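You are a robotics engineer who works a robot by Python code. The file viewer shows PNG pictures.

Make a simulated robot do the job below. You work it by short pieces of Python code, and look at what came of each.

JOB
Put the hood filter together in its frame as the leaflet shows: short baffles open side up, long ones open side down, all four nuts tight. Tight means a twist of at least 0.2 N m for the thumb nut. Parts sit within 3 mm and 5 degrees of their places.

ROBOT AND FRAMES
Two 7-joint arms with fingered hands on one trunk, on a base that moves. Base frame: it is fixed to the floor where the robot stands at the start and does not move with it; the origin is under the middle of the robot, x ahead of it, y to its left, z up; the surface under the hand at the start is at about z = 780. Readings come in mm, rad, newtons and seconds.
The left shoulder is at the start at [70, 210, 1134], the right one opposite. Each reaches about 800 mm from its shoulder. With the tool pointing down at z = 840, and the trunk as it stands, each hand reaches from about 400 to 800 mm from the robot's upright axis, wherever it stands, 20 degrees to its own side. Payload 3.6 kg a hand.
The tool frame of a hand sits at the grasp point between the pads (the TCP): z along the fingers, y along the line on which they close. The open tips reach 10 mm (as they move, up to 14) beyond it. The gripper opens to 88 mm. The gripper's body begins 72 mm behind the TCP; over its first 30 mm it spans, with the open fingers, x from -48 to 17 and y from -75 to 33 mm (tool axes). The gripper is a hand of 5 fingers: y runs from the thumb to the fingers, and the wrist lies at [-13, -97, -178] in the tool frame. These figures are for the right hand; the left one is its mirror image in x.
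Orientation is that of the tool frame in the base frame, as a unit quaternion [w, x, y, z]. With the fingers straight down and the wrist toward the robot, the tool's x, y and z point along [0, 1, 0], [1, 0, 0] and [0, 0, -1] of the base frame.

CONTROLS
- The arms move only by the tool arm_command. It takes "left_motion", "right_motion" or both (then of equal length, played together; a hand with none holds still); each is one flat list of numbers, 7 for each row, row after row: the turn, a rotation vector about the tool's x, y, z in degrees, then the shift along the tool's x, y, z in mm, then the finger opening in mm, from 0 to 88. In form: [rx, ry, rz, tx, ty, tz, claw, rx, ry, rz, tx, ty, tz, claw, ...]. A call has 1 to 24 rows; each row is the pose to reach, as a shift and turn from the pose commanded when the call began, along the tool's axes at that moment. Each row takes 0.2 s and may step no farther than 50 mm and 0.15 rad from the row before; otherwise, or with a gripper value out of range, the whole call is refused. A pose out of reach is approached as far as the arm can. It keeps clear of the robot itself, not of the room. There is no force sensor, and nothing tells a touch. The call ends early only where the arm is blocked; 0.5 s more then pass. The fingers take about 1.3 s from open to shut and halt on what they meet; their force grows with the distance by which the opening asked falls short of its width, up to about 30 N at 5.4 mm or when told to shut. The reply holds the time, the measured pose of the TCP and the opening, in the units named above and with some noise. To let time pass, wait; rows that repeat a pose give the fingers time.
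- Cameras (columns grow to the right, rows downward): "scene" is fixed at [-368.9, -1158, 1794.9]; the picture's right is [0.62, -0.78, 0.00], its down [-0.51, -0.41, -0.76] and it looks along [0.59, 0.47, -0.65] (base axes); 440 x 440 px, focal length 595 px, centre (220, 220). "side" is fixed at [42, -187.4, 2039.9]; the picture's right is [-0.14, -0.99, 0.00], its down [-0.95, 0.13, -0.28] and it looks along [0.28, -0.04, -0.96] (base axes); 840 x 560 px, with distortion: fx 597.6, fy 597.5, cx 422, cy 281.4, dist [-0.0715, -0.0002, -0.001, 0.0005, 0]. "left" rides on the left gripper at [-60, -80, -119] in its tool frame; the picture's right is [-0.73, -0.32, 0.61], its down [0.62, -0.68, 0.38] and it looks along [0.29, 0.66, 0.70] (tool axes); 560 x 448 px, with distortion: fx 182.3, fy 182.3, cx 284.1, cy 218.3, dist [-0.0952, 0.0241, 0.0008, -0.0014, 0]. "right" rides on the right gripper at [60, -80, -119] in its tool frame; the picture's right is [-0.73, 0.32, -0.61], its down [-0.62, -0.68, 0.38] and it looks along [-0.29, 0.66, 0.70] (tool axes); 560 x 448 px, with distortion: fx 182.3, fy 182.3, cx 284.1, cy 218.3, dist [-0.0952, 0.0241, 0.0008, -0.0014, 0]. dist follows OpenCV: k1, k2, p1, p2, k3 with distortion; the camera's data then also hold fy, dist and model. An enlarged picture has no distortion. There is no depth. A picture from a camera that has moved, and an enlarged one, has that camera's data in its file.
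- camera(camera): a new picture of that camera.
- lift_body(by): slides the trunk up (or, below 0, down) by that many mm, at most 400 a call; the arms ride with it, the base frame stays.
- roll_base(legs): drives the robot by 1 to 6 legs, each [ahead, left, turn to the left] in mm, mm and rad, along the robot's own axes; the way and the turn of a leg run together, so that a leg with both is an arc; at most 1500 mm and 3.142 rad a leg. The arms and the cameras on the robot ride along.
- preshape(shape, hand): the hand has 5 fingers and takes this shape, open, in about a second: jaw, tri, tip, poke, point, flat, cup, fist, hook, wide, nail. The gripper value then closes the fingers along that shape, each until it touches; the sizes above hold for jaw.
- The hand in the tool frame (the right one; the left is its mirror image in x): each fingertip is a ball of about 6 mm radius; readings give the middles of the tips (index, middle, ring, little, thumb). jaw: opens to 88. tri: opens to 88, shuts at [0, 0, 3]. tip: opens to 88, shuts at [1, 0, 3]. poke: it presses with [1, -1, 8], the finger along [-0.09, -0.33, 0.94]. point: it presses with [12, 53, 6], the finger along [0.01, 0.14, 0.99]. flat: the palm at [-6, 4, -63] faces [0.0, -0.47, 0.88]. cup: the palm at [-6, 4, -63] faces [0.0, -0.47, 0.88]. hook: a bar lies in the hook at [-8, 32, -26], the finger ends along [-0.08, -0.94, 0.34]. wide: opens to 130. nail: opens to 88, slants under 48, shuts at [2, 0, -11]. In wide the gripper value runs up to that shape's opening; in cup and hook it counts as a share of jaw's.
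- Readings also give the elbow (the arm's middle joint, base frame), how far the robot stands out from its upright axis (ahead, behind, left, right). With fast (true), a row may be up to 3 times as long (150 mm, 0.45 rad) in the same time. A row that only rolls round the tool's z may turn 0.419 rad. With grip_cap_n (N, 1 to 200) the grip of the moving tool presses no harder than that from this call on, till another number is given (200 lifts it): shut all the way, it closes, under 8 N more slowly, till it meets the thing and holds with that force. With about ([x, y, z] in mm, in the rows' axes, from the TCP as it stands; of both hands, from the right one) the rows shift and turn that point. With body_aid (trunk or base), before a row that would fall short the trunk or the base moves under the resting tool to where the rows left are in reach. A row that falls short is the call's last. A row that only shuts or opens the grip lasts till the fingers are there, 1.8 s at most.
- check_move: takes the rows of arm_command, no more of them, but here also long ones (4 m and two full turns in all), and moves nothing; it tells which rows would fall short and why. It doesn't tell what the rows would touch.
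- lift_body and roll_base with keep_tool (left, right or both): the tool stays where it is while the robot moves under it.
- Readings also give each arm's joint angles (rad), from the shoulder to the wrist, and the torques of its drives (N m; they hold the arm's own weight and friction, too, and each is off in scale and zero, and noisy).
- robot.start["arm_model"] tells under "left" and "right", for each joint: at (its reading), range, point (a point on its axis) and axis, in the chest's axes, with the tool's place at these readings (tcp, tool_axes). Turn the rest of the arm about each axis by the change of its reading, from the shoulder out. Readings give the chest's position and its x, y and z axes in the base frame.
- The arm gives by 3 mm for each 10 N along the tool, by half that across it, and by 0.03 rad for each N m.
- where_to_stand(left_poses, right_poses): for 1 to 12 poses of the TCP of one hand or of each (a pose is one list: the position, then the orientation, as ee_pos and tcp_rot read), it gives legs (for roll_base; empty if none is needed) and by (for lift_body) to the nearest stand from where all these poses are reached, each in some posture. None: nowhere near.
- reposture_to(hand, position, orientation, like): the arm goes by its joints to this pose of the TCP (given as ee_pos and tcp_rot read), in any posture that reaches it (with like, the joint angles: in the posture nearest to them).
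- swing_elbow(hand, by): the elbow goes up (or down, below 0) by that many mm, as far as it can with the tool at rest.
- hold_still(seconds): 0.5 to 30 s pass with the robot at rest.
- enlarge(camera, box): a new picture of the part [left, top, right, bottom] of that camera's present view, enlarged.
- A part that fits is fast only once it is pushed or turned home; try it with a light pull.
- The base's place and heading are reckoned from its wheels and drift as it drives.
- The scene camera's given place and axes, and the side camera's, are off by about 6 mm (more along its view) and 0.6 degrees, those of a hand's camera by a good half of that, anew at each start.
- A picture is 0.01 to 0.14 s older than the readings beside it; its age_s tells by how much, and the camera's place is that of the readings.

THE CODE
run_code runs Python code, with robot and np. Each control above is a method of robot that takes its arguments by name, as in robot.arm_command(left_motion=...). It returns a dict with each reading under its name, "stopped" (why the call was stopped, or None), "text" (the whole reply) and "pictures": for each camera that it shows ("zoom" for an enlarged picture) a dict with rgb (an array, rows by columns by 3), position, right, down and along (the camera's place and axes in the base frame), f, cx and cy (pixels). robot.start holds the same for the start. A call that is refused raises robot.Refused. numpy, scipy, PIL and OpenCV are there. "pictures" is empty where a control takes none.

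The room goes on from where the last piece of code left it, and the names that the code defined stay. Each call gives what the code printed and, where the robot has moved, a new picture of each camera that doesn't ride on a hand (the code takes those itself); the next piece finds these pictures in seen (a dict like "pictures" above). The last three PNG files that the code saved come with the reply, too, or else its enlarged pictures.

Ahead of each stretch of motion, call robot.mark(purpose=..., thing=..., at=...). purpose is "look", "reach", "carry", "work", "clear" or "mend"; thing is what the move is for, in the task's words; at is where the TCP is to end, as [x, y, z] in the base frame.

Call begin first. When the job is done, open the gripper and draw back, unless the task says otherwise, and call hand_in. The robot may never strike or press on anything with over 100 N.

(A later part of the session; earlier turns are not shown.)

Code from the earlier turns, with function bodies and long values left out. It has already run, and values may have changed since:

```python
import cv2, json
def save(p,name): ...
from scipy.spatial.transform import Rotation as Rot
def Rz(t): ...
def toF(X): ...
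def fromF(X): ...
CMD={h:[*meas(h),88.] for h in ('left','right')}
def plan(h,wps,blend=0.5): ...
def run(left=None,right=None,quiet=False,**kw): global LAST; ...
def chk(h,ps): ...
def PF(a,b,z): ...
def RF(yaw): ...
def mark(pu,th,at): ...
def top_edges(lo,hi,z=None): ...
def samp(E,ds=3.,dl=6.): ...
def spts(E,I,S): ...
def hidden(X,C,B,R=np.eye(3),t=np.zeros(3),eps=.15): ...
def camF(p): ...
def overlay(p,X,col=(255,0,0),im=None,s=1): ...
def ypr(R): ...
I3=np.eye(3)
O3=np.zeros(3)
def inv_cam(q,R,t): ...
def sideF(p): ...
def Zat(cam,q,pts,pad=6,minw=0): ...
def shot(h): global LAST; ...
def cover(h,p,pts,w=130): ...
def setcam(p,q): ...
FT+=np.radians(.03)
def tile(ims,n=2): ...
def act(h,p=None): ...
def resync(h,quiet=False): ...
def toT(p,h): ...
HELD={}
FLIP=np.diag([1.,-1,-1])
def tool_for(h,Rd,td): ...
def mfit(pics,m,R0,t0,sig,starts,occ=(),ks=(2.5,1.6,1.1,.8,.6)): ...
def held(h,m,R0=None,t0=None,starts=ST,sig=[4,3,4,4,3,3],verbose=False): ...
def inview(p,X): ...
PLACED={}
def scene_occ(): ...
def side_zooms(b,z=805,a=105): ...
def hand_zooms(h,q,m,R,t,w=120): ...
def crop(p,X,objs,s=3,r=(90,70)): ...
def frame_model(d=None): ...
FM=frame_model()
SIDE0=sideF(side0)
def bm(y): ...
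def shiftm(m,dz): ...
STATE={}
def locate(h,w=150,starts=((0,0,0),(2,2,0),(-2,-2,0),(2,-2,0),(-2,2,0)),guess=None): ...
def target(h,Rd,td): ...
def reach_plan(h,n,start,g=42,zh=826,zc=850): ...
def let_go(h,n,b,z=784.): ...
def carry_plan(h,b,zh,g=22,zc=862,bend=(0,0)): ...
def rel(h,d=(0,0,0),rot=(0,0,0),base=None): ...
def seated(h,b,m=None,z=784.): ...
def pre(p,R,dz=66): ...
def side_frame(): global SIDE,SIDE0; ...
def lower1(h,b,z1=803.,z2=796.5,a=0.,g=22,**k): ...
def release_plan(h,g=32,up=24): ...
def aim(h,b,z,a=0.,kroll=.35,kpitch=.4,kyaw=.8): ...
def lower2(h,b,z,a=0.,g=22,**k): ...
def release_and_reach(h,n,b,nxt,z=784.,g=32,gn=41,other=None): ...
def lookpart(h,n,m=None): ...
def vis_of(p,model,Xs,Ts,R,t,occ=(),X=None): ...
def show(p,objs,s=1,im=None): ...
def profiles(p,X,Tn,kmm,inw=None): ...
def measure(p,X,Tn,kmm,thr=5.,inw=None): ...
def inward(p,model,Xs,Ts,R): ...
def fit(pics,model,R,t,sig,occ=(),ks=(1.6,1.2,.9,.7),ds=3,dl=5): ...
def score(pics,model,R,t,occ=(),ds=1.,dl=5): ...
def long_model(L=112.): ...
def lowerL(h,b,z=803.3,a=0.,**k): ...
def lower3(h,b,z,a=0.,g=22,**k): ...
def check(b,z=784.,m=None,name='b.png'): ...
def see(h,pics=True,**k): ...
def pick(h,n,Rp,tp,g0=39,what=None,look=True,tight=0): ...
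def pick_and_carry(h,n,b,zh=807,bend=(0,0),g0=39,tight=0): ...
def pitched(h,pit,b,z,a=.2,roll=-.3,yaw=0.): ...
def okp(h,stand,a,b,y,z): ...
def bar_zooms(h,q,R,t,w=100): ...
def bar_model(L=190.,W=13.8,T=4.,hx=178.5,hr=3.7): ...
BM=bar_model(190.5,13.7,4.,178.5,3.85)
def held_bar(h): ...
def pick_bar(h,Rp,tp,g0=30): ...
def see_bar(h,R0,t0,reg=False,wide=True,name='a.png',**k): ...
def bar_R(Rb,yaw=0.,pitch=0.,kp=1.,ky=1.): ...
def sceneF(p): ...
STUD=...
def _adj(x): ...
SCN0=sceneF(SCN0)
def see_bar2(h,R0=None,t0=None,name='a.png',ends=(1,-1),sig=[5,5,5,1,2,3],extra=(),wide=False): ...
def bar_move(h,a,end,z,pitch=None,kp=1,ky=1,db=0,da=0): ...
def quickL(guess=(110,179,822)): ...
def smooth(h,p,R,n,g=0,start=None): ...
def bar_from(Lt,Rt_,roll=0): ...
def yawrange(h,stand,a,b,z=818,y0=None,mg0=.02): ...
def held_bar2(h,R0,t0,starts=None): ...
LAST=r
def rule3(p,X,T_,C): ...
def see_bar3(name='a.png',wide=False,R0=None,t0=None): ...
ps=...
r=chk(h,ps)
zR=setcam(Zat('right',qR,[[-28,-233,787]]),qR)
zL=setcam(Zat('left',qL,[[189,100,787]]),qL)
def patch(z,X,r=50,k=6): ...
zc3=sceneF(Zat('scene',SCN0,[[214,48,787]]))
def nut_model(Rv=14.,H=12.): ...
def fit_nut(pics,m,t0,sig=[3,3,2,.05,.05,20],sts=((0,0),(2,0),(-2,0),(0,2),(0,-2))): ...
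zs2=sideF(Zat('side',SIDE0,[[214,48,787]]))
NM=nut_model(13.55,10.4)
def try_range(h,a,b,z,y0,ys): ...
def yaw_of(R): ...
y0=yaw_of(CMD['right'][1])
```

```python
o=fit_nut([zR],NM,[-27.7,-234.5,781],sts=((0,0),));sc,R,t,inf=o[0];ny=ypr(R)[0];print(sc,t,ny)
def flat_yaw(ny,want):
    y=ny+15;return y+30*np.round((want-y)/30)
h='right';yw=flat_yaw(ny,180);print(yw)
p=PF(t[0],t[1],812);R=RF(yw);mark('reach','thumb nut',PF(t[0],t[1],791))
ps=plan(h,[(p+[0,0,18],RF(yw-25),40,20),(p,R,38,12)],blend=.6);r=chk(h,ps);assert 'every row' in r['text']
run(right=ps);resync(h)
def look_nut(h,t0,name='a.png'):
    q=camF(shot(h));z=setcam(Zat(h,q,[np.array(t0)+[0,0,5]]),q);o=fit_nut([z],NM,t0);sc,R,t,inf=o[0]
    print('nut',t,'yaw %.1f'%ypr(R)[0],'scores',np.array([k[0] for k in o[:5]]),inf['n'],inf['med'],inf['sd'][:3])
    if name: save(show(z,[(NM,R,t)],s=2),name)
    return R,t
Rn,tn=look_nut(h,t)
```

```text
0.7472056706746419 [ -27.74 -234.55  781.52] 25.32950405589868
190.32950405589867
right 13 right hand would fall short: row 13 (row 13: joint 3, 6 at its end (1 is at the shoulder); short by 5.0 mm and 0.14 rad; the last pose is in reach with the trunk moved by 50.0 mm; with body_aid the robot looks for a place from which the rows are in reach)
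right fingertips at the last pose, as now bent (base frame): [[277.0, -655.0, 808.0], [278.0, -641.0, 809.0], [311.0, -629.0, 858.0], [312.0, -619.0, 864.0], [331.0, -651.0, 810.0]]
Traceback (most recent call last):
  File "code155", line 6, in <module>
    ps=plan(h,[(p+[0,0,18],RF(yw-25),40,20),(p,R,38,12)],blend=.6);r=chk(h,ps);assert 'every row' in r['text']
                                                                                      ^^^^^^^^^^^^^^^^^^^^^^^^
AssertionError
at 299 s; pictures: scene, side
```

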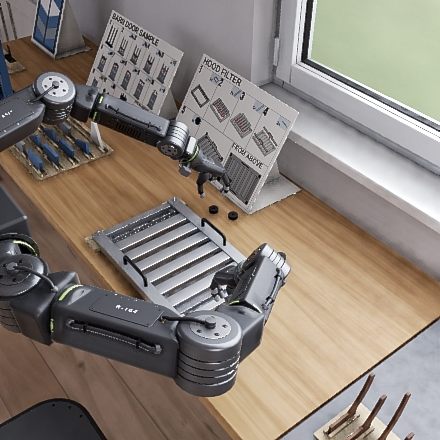

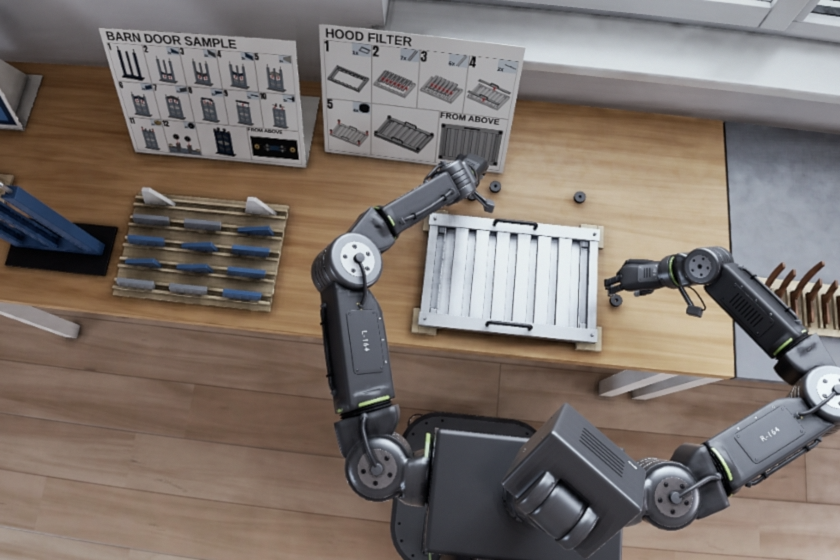

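```python
h='right';yw=flat_yaw(ny,160);print(yw)
p=PF(t[0],t[1],812);R=RF(yw);mark('reach','thumb nut',PF(t[0],t[1],791))
ps=plan(h,[(p+[0,0,16],RF(yw-20),40,20),(p,R,38,12)],blend=.6);r=chk(h,ps+[(p-[0,0,21],R,36)]);assert 'every row' in r['text']
run(right=ps);resync(h)
def look_nut(h,t0,name='a.png'):
    q=camF(shot(h));z=setcam(Zat(h,q,[np.array(t0)+[0,0,5]]),q);o=fit_nut([z],NM,t0);sc,R,t,inf=o[0]
    print('nut',t,'yaw %.1f'%ypr(R)[0],'scores',np.array([k[0] for k in o[:5]]),inf['n'],inf['med'],inf['sd'][:3])
    if name: save(show(z,[(NM,R,t)],s=2),name)
    return R,t
Rn,tn=look_nut(h,t)
```

```text
160.32950405589867
right 10 every row is in reach
right fingertips at the last pose, as now bent (base frame): [[278.0, -642.0, 787.0], [286.0, -630.0, 788.0], [320.0, -636.0, 837.0], [327.0, -628.0, 843.0], [326.0, -665.0, 789.0]]
right t 301.6 F [ -27.7  -237.14  812.1 ] err [-0.58 -2.52  0.1 ] [0.15 0.21 0.44] w 39.1 q [ 1.79  0.6  -2.39  1.38  2.45 -1.41 -2.43]
right actual F [ -28.4  -236.87  810.5 ] off [-0.66 -2.32 -1.5 ] [0.25 0.14 0.37]
nut [ -28.58 -237.13  781.1 ] yaw -4.0 scores [0.82 0.82 0.82 0.82 0.78] 35 0.03 [0.2  0.23 0.42]
at 302 s; pictures: scene, side, a.png
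```

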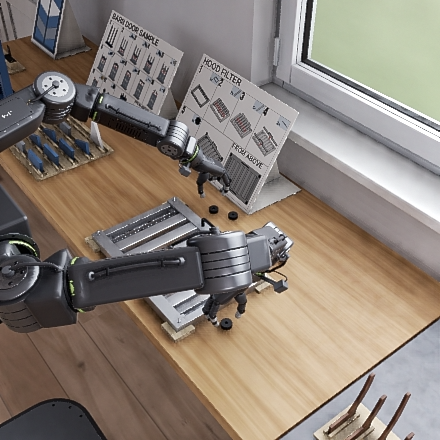

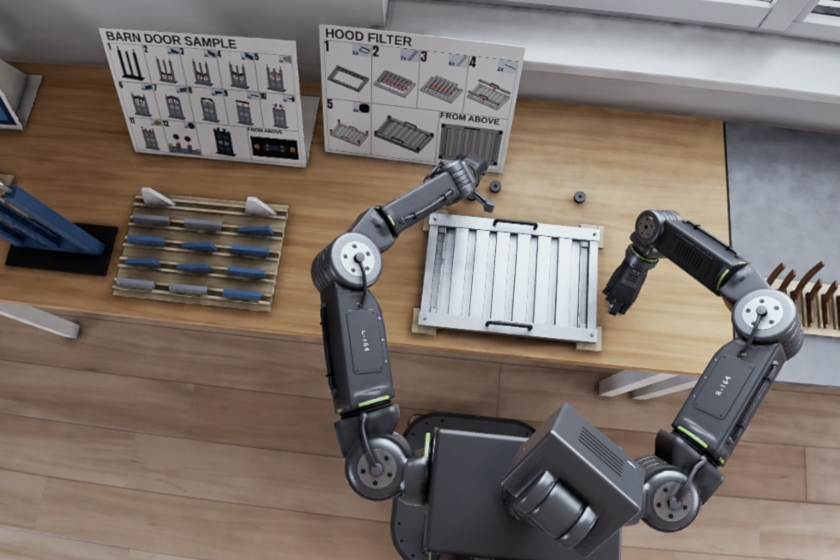

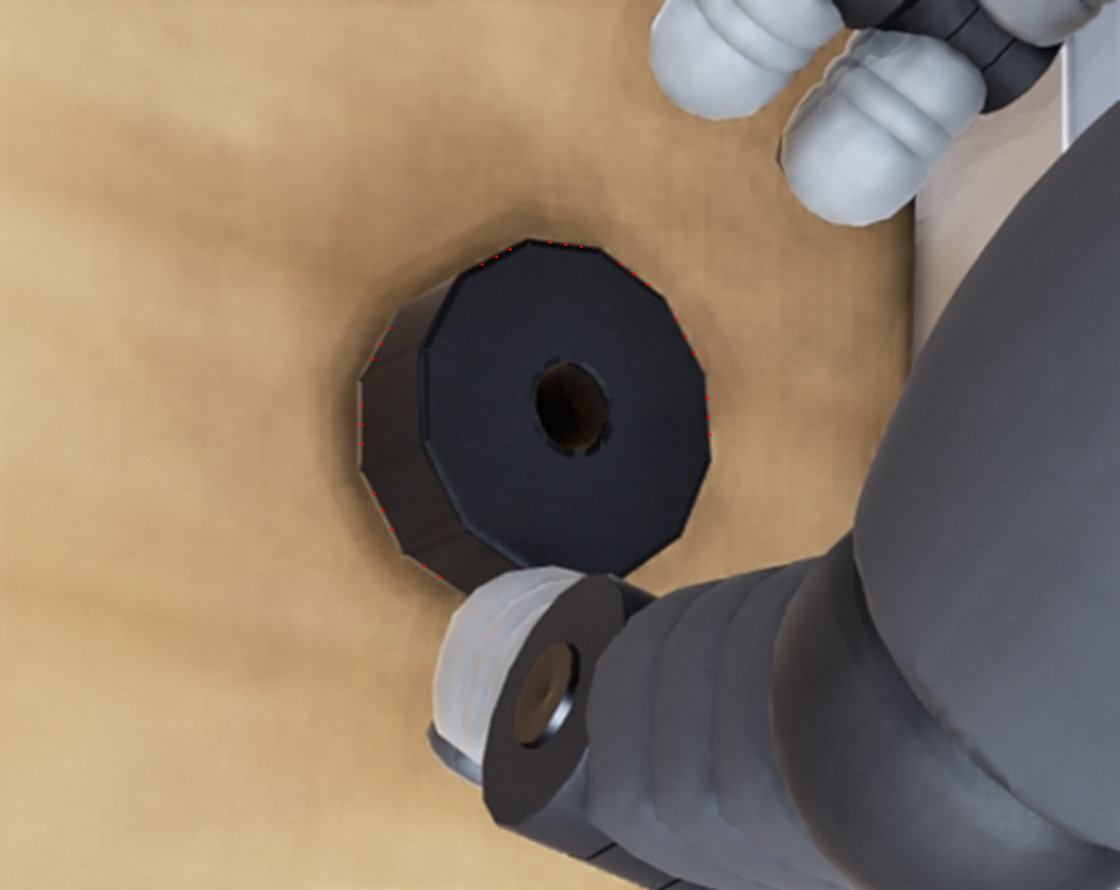

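```python
NNOM={'right':np.array([0,-.8,10.6]),'left':np.array([0,.6,10.6])}
def held_nut(h,t0=None,name='a.png',zsig=2):
    q=toT(shot(h),h);t0=NNOM[h] if t0 is None else t0;z=setcam(Zat(h,q,[t0-[0,0,5]]),q)
    o=mfit([z],NM,FLIP,np.array(t0,float),[2,2,zsig,1.5,1.5,20],[(a,b,0,0,0,y) for a,b in ((0,0),(1.5,0),(-1.5,0),(0,1.5),(0,-1.5)) for y in (0,10,20)],ks=(2.5,1.5,1.,.7,.5));sc,R,t,inf=o[0]
    print('nut in hand',t,'rot',np.degrees(Rot.from_matrix(R@FLIP.T).as_rotvec()),'scores',np.array([k[0] for k in o[:4]]),inf['n'],inf['med'],inf['sd'][:3])
    if name: save(show(z,[(NM,R,t)],s=2),name)
    return R,t
def pick_nut(h,Rn,tn,g=18):
    yw=flat_yaw(ypr(Rn)[0],yaw_of(CMD[h][1]));Rt=RF(yw);p=fromF(tn)-Rt@NNOM[h];mark('reach','thumb nut',p)
    run(**{h:plan(h,[(p+[0,0,6],Rt,37,9),(p,Rt,35,6)],blend=.3)+[(p,Rt,g)]},grip_cap_n=20);print(LAST[h+'_fingertips'],LAST[h+'_joint torques'])
    R,t=held_nut(h);HELD[h]=(R,t,NM)
pick_nut('right',Rn,tn)
```

```text
right t 304.3 F [ -29.38 -236.62  793.1 ] err [0.02 0.25 1.4 ] [-0.47  0.14 -0.37] w 18.4 q [ 1.75  0.59 -2.38  1.36  2.43 -1.38 -2.43]
[[7.5, 11.9, 3.1], [-8.2, 15.2, 2.9], [-20.8, -5.7, -50.8], [-30.0, -6.9, -55.8], [1.6, -15.8, 2.3]] [13.13, -1.39, 2.54, -2.76, 0.29, -0.28, -0.02]
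nut in hand [-0.24  0.68 10.3 ] rot [ 0.17  0.03 19.24] scores [0.8  0.8  0.79 0.79] 18 0.05 [0.21 0.39 0.52]
at 304 s; pictures: scene, side, a.png
```

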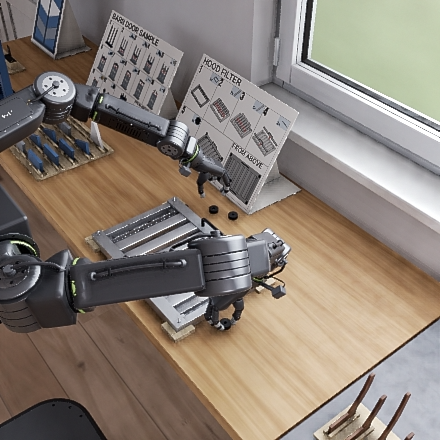

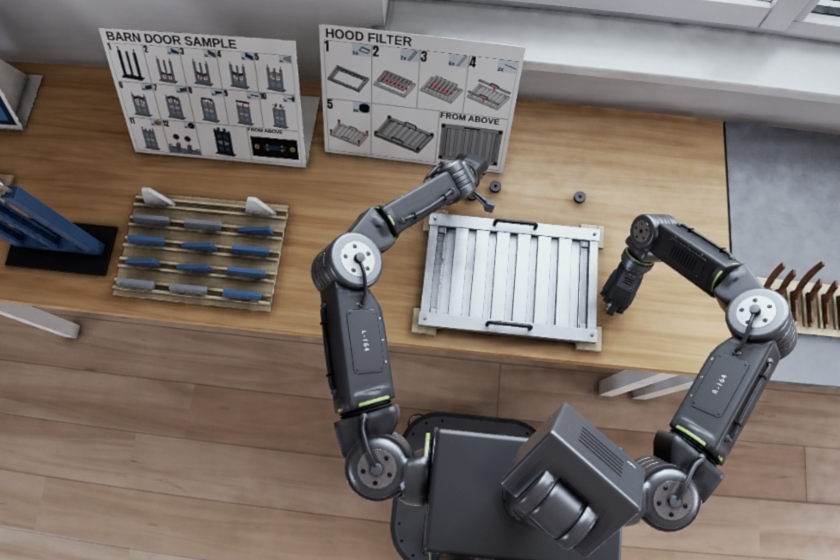

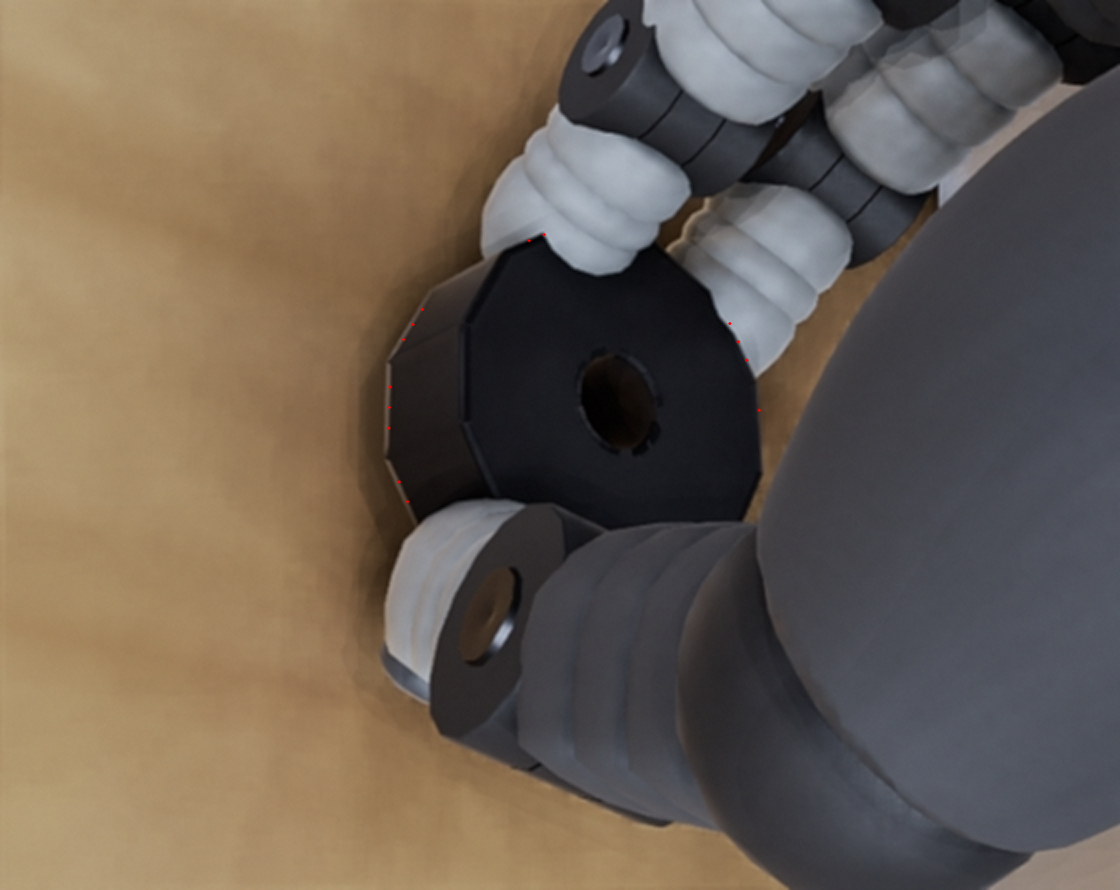

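```python
h='right';resync(h);p0,R0,_=CMD[h];y0=yaw_of(R0)%360
def nut_tool(h,X,yaw):
    R=RF(yaw);return PF(*X)-R@HELD[h][1],R
p,R=nut_tool(h,[-114.3,-178.5,828],230)
ps=plan(h,[(p0+[0,0,10],RF(y0-2),18,8),(p0*.85+p*.15+[0,0,38],RF(y0),18,22),(p+[0,0,10],RF(215),18,25),(p,R,18,10)],blend=.6)
r=chk(h,ps);assert 'every row' in r['text']
mark('carry','thumb nut',p-[0,0,10]);run(right=ps);resync(h);print(LAST['right_fingertips'])
R,t=held_nut(h,HELD[h][1]);HELD[h]=(R,t,NM)
q=camF(shot(h));save(cv2.resize(show(q,[(FM,I3,O3),(BM,*PLACED['bar2'][1:])],s=2),(1120,896)),'b.png')
z=sideF(Zat('side',SIDE0,[STUD['NR']]));save(overlay(z,STUD['NR'][None],(0,255,0),None,2),'c.png')
```

```text
right actual F [ -28.6  -235.39  792.85] off [0.73 1.48 1.15] [-0.51  0.09 -0.43]
right 12 every row is in reach
right fingertips at the last pose, as now bent (base frame): [[228.0, -587.0, 836.0], [216.0, -577.0, 836.0], [225.0, -554.0, 890.0], [221.0, -546.0, 895.0], [247.0, -566.0, 837.0]]
right t 308.2 F [-114.79 -181.5   838.4 ] err [-1.88 -3.01  0.1 ] [ 0.2  -0.1   0.31] w 19.7 q [ 1.99  0.37 -2.41  1.97  2.02 -1.41 -2.79]
right actual F [-116.02 -180.84  838.17] off [-2.34 -2.71 -0.13] [ 0.31 -0.    0.2 ]
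[[7.5, 11.9, 3.1], [-6.9, 15.0, 3.3], [-20.5, -4.4, -50.6], [-30.5, -6.4, -55.9], [0.5, -17.8, 2.1]]
nut in hand [ 0.33 -0.34 10.12] rot [ 0.01 -0.08 14.57] scores [0.88 0.88 0.87 0.87] 18 0.03 [0.19 0.35 0.47]
at 308 s; pictures: scene, side, a.png, b.png, c.png
```

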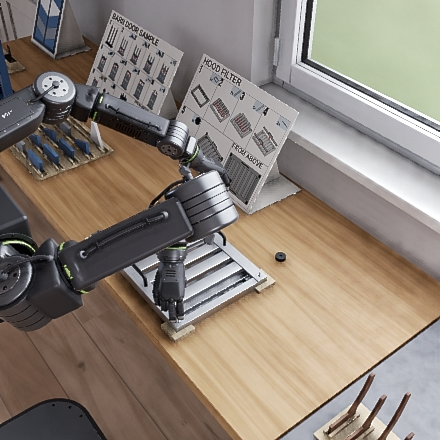

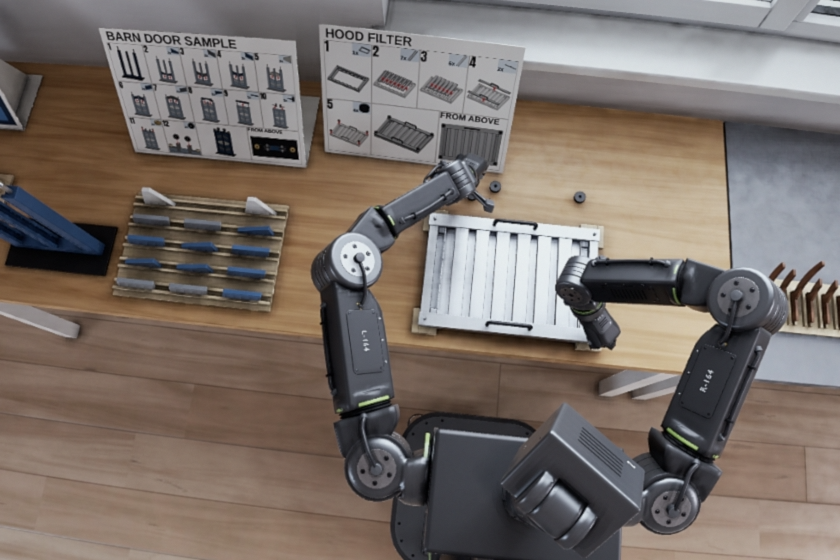

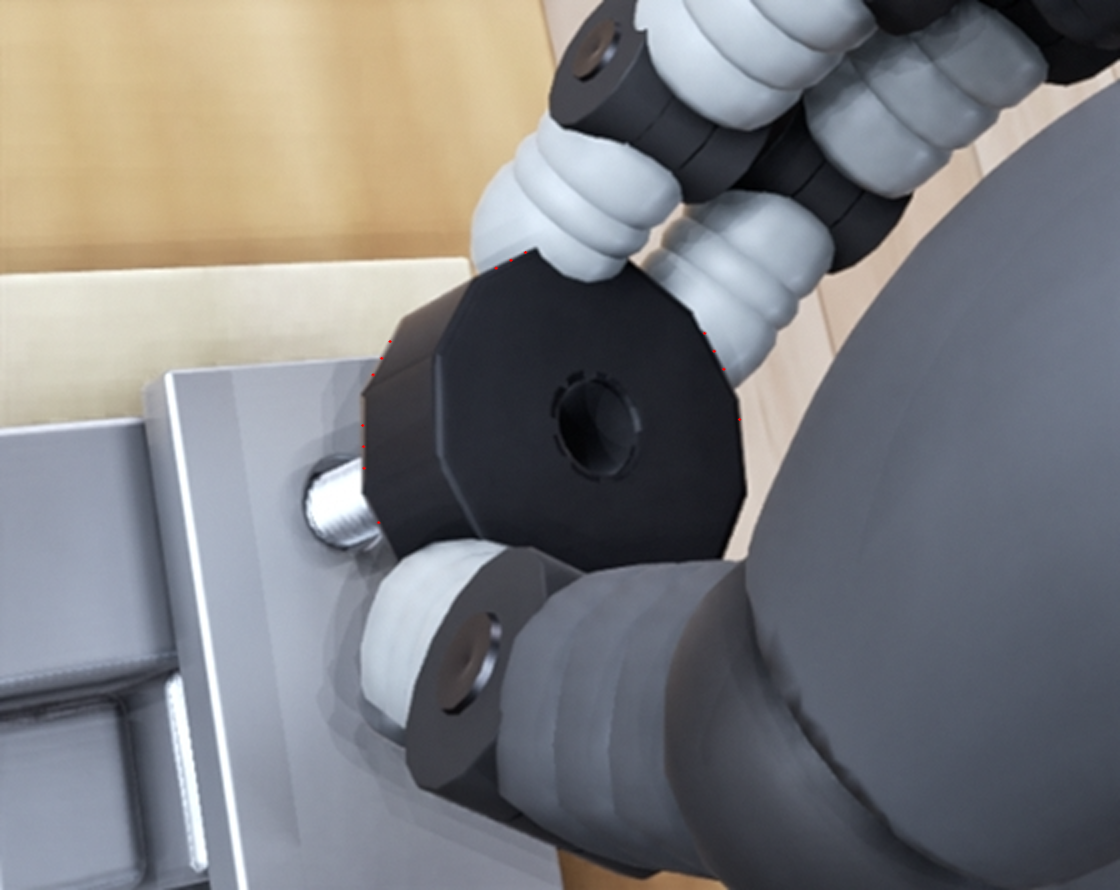

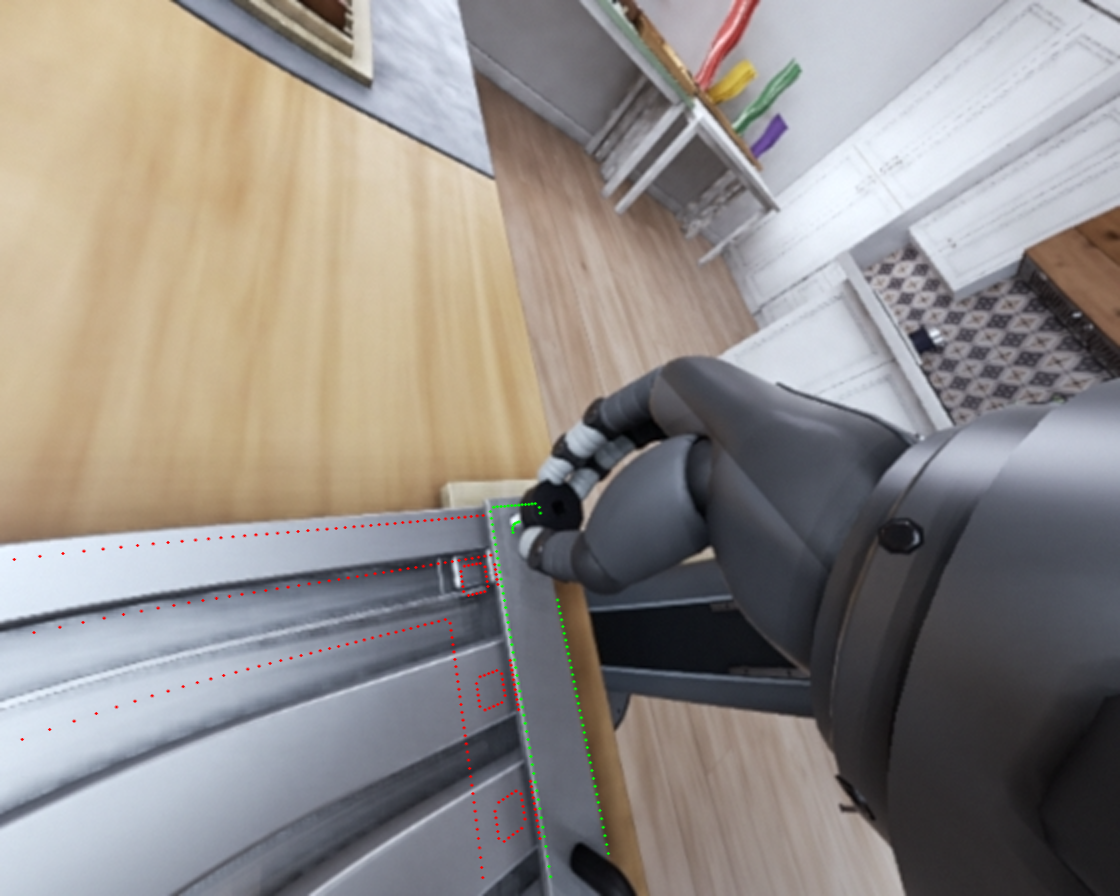

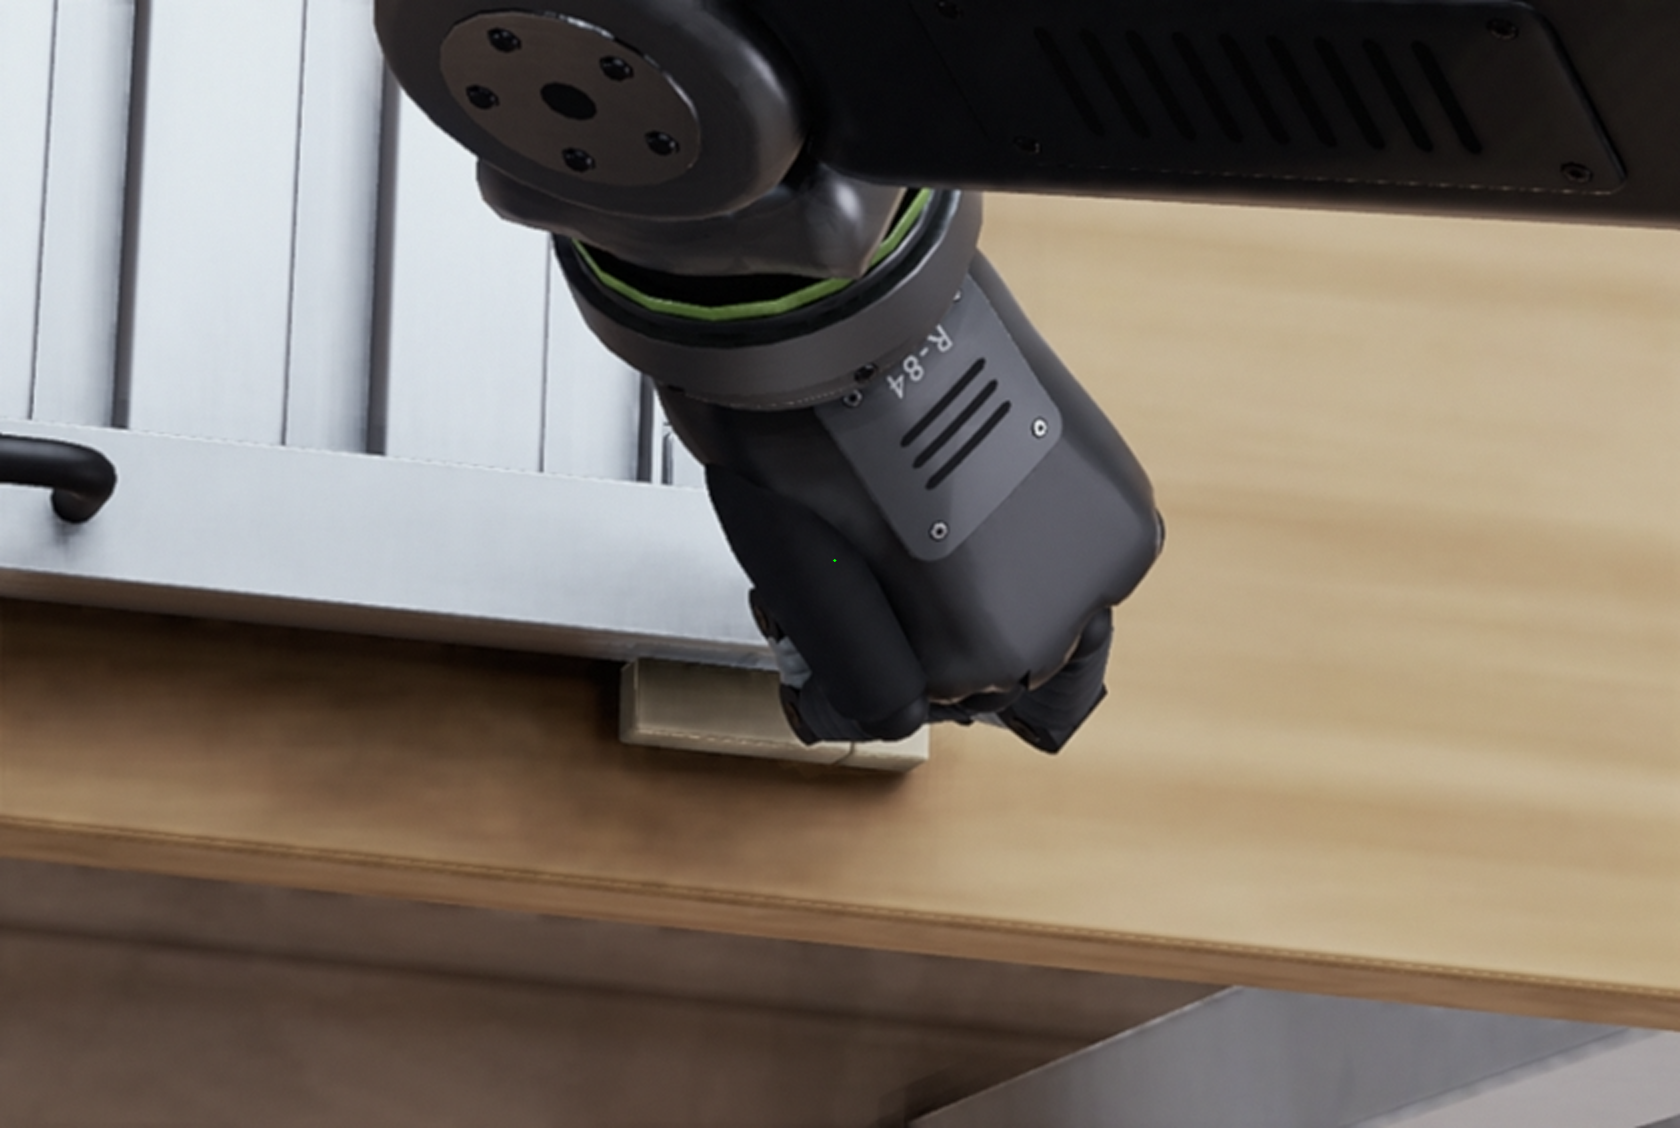

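```python
def assembled():
    B=[];E=[]
    for ca,cb in ((114.1,.15),(-114.65,-.3)):
        lo,hi=np.array([ca-13.75,cb-190.4,802.6]),np.array([ca+13.75,cb+190.4,806.55]);B+=[(lo,hi),((ca-5,-50,806),(ca+5,50,841))];E+=top_edges(lo,hi,806.6)
    for s in (1,-1):
        E+=[((-98,s*187.7,802.6),(98,s*187.7,802.6)),((-98,s*169.9,802.6),(98,s*169.9,802.6))];B.append(((-127,min(s*170,s*187.6),784),(127,max(s*170,s*187.6),802.5)))
    return np.array(B,float),np.array(E,float)
ASM=assembled()
HANDBOX={h:np.array([[[-50,-45,-125],[22,45,-20]],[[-16,-32,-25],[16,34,12]]])*([1,1,1] if h=='right' else [-1,1,1]) for h in ('right','left')}
HANDBOX['left']=np.sort(HANDBOX['left'],axis=1)
def reg(h,S,guess=(0,0,0),name='b.png',rad=150):
    p=shot(h);q=camF(p);P,Rt=act(h,p);Pf,Rf=toF(P),Rz(FT).T@Rt
    Xs,_=spts(ASM[1],*samp(ASM[1],3,12));Xs=Xs[np.linalg.norm(Xs-S,axis=1)<rad];occ=[(HANDBOX[h],Rf,Pf)]
    Xs=Xs[inview(q,Xs)&~hidden(Xs,q['position'],*occ[0])]
    zs=[setcam(Zat(h,q,[S-[0,0,10]]),q)]+[setcam(z,q) for z in cover(h,q,Xs,130)[:4]]
    m=(ASM[0],ASM[1],lambda p,X,T,C:np.linalg.norm(X-S,axis=1)<rad);out=[]
    for s_ in ((0,0,0),(2,2,0),(-2,-2,0),(2,-2,0),(-2,2,0),(0,3.5,0),(0,-3.5,0),(3.5,0,0),(-3.5,0,0)):
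        R,t,inf=fit(zs,m,I3,np.array(guess,float)+s_,[5,5,2,.25,.25,.5],ks=(3.,2.,1.3,.9,.7),occ=occ,ds=2,dl=2.5);out.append((score(zs,m,R,t,occ,ds=2,dl=2.5),R,t,inf))
    out.sort(key=lambda o:-o[0]);sc,R,t,inf=out[0];sh=R@S+t-S;qh=inv_cam(q,R,t)
    print('reg',np.array([o[0] for o in out]),'shift',sh,'rot',np.degrees(Rot.from_matrix(R).as_rotvec()),inf['n'],inf['med'],'| alt',[(o[1]@S+o[2]-S).round(1) for o in out[1:3]])
    STATE[h]=dict(P=R.T@(Pf-t),R=R.T@Rf,q=qh,zs=[setcam(z,qh) for z in zs],shift=sh)
    if name: save(tile([show(z,[(m,I3,O3)]) for z in STATE[h]['zs']],3),name)
    return STATE[h]
def circ(c,r,n=16): return np.array([c+[r*np.cos(a),r*np.sin(a),0] for a in np.linspace(0,2*np.pi,n,endpoint=False)])
S_=reg('right',STUD['NR'],guess=(0,-3,0))
Rh,th=HELD['right'][:2];Rn,tn=S_['R']@Rh,S_['P']+S_['R']@th;print('nut in F',tn,ypr(Rn))
z=S_['zs'][0];im=overlay(z,circ(STUD['NR']-[0,0,11.9],3),(0,255,0),show(z,[(NM,Rn,tn)],s=2),2);im=overlay(z,circ(tn+[0,0,10.4],3.5),(255,255,0),im,2);save(im,'a.png')
z=sceneF(Zat('scene',SCN0,[STUD['NR']]));im=overlay(z,circ(STUD['NR'],2.2),(0,255,0),show(z,[(NM,Rn,tn)],s=4),4);save(im[440:1320,440:1320],'c.png')
```

```text
reg [0.81 0.81 0.8  0.78 0.78 0.77 0.71 0.53 0.46] shift [ 2.39 -3.32  2.34] rot [ 0.24  0.   -0.17] 275 0.04 | alt [array([ 2.4, -3.3,  2.4]), array([ 2.3, -3.3,  2.2])]
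nut in F [-117.95 -177.4   825.71] [-54.19   0.13   0.04]
at 308 s; pictures: b.png, a.png, c.png
```

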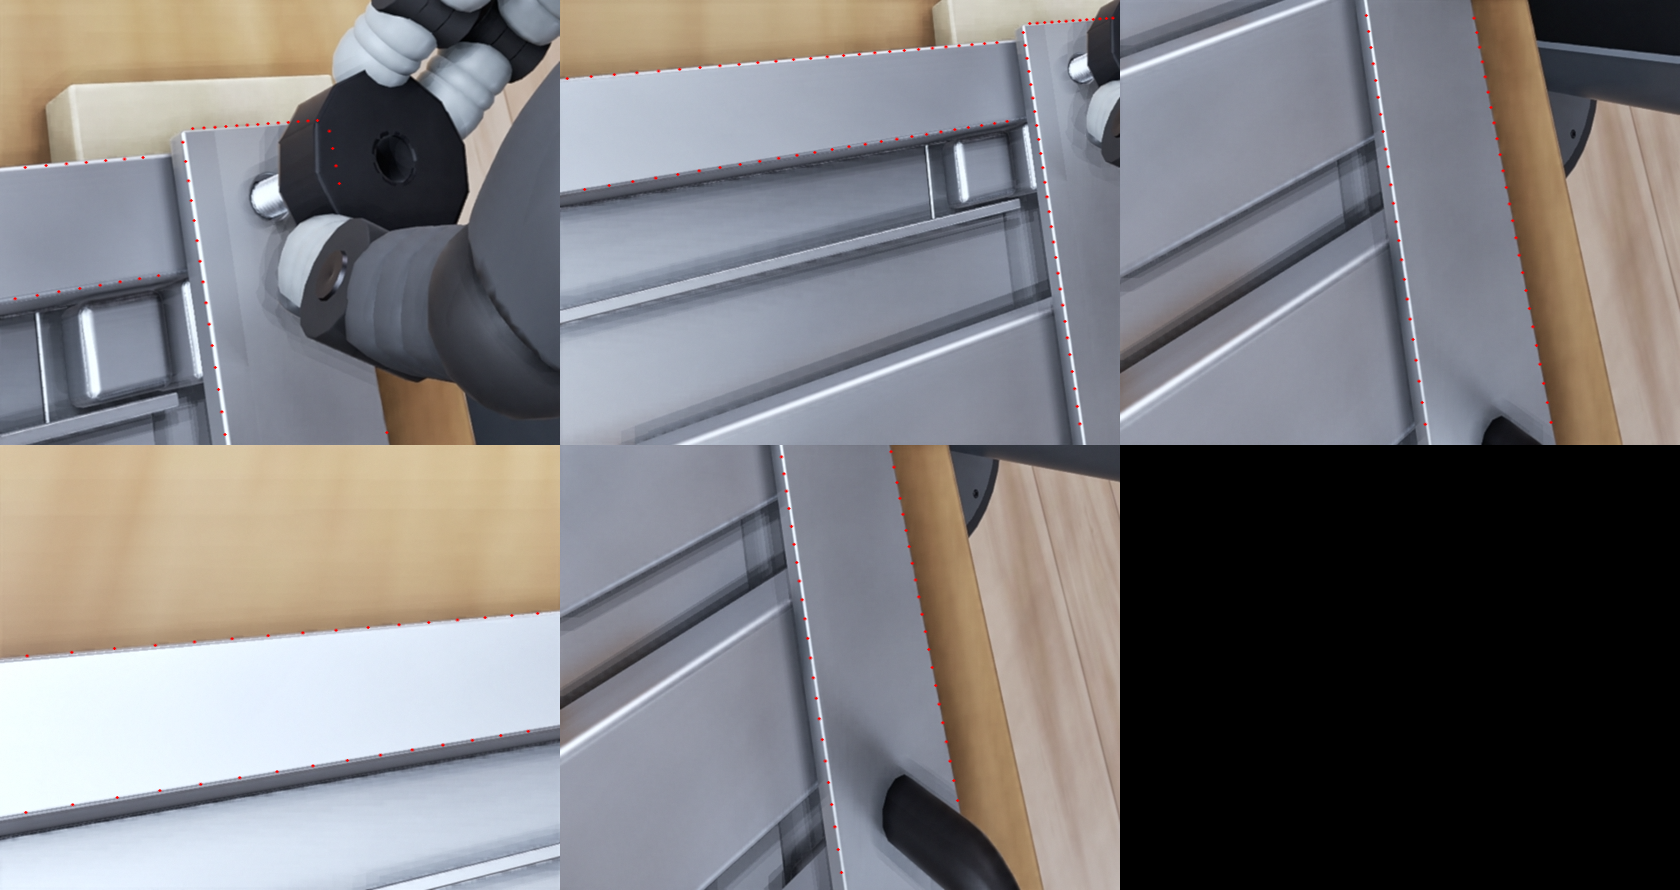

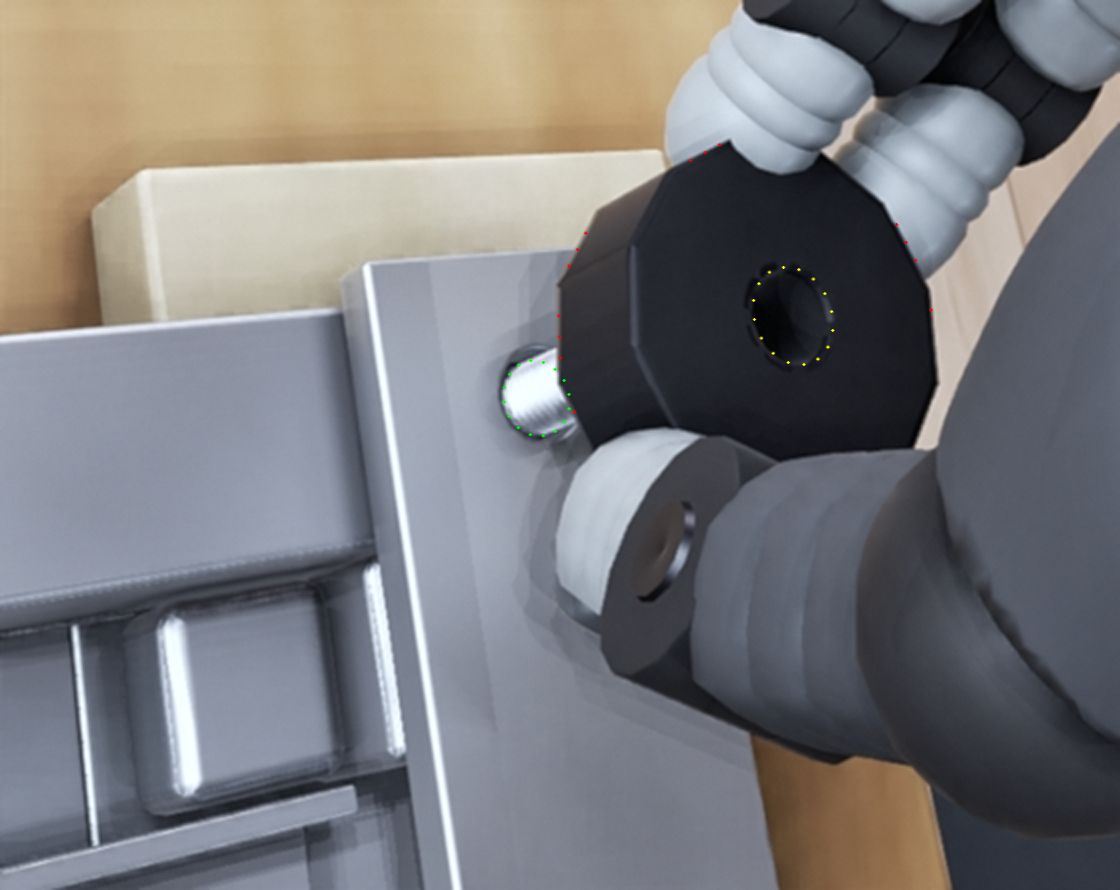

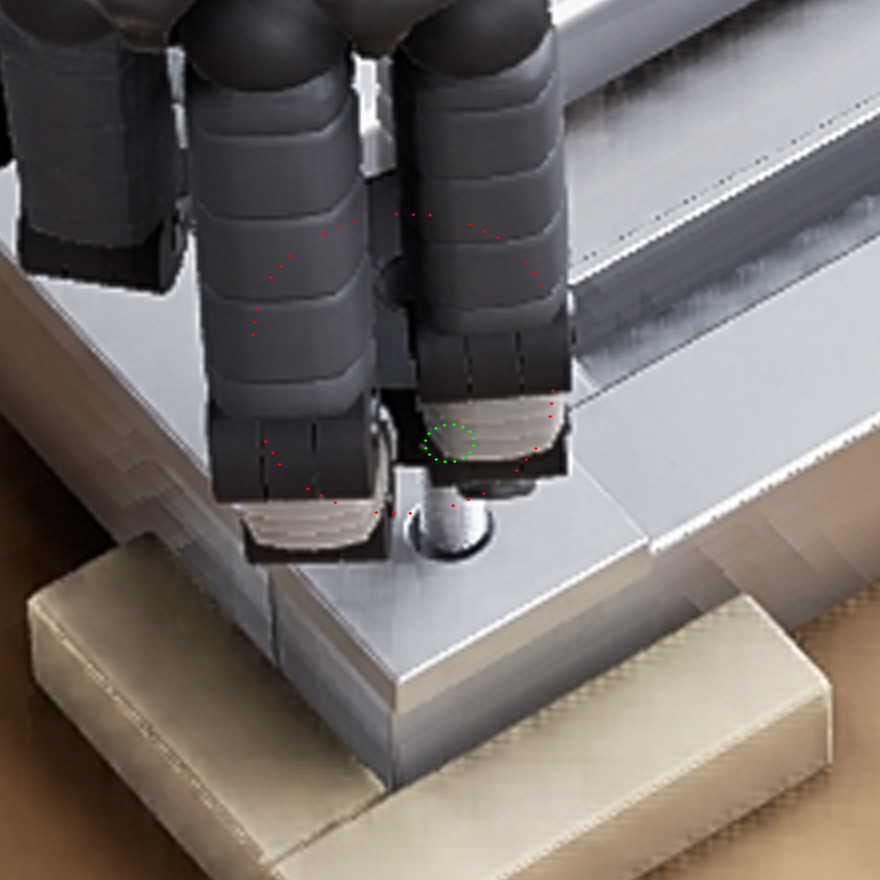

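```python
def see_nut(h,key,name='a.png',zsig=2):
    S=STUD[key];R,t=held_nut(h,HELD[h][1],name=None,zsig=zsig);HELD[h]=(R,t,NM)
    S_=reg(h,S,guess=STATE[h]['shift'],name=None);Rn,tn=S_['R']@R,S_['P']+S_['R']@t;S_['Rb'],S_['tb']=Rn,tn
    print('nut in F',tn,'off',tn[:2]-S[:2],'ypr',ypr(Rn),'| TCP',S_['P'],'tilt',np.degrees(S_['R'][:2,2]))
    z=S_['zs'][0];im=overlay(z,circ(S-[0,0,11.9],3),(0,255,0),show(z,[(NM,Rn,tn)],s=2),2);im=overlay(z,circ(tn+[0,0,10.4],3.5),(255,255,0),im,2)
    if name: save(im,name)
    return Rn,tn
h='right';S=STUD['NR'];p,R=rel(h,(S[0]-tn[0],S[1]-tn[1],821-tn[2]));p0=CMD[h][0]
run(right=[(p0+(p-p0)*[.7,.7,.4],R,18),(p,R,18)]);Rn,tn=see_nut(h,'NR')
```

```text
right t 309.3 F [-111.73 -181.37  834.3 ] err [0.76 0.41 0.84] [-0.09 -0.03  0.11] w 18.5 q [ 1.98  0.37 -2.41  1.95  2.02 -1.41 -2.8 ]
nut in hand [-0.09 -0.48 10.85] rot [ 0.05  0.05 12.38] scores [0.86 0.86 0.86 0.86] 19 0.07 [0.23 0.45 0.57]
reg [0.8  0.79 0.79 0.78 0.78 0.78 0.77 0.46 0.44] shift [ 4.03 -2.72  2.32] rot [ 0.06 -0.02 -0.13] 259 0.04 | alt [array([ 4. , -2.8,  2.2]), array([ 4. , -2.8,  2.2])]
nut in F [-114.6  -177.8   820.73] off [-0.3  0.7] ypr [-52.04   0.     0.23] | TCP [-114.86 -178.25  831.58] tilt [0.11 0.15]
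at 309 s; pictures: scene, side, a.png
```

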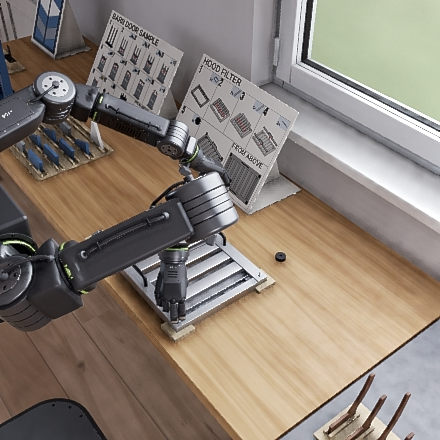

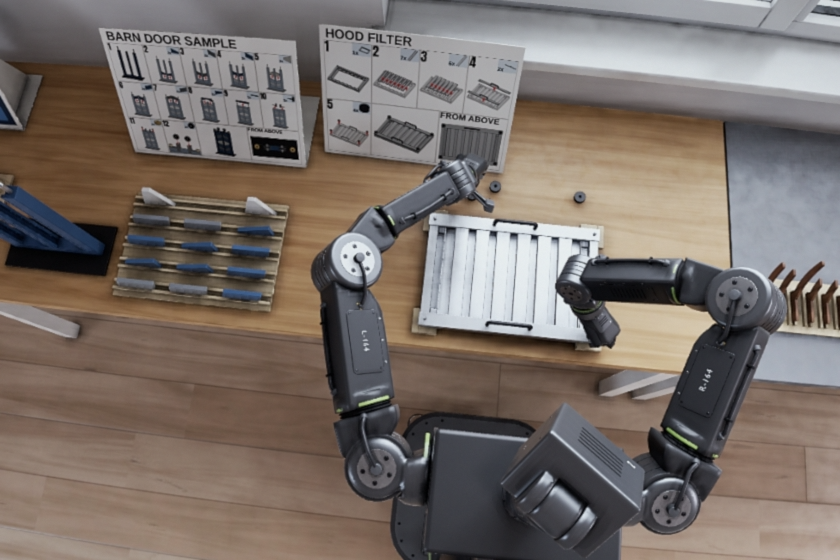

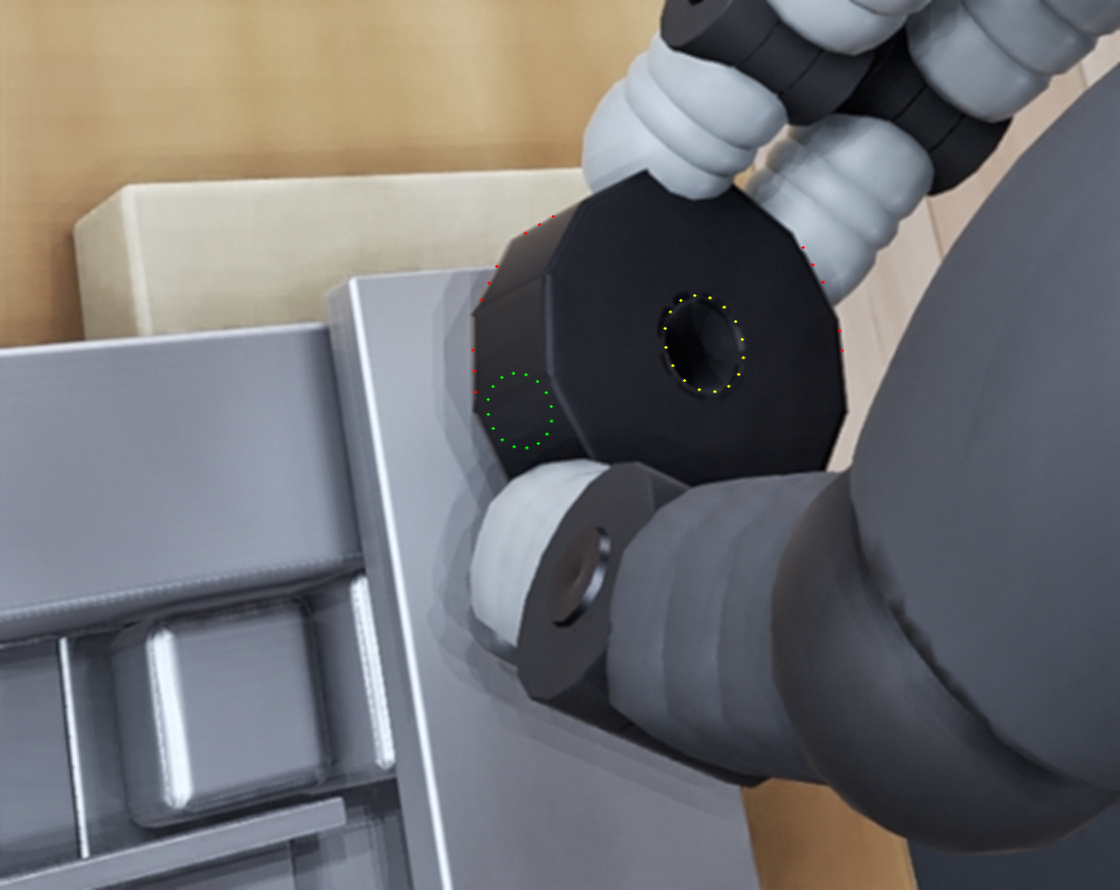

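```python
h='right';print(LAST['right_joint torques']);p,R=rel(h,(.2,-.6,-5));p0=CMD[h][0]
run(right=[(p0+(p-p0)*[1,1,s],R,18) for s in (.2,.5,.8,1)]);print(LAST['right_joint torques'],LAST['right_fingertips']);Rn,tn=see_nut(h,'NR')
z=sceneF(Zat('scene',SCN0,[STUD['NR']]));im=overlay(z,circ(STUD['NR'],2.2),(0,255,0),show(z,[(NM,Rn,tn)],s=4),4);save(im[440:1320,440:1320],'c.png')
```

```text
[11.81, -0.44, 2.27, -1.93, 0.16, -0.33, -0.01]
right t 310.7 F [-110.36 -182.78  830.8 ] err [ 1.71 -0.66  2.34] [-0.09 -0.03  0.11] w 17.8 q [ 1.96  0.37 -2.42  1.94  2.01 -1.4  -2.8 ]
[10.47, -0.25, 1.61, -1.64, 0.16, -0.19, -0.03] [[7.1, 11.0, 3.2], [-8.0, 13.4, 3.4], [-20.4, -5.3, -52.3], [-30.0, -6.2, -56.9], [0.9, -17.0, 3.1]]
nut in hand [-0.69 -0.19  8.91] rot [-0.23 -0.14 17.56] scores [0.87 0.86 0.86 0.85] 16 0.1 [0.33 0.56 0.89]
reg [0.79 0.79 0.79 0.78 0.78 0.71 0.66 0.64 0.55] shift [ 4.23 -4.03  2.87] rot [0.03 0.02 0.  ] 242 0.04 | alt [array([ 4.2, -4.1,  2.8]), array([ 4.2, -4.1,  2.8])]
nut in F [-115.03 -178.46  818.5 ] off [-0.73  0.04] ypr [-57.23   0.2   -0.06] | TCP [-114.64 -179.07  827.41] tilt [0.11 0.19]
at 311 s; pictures: scene, side, a.png, c.png
```

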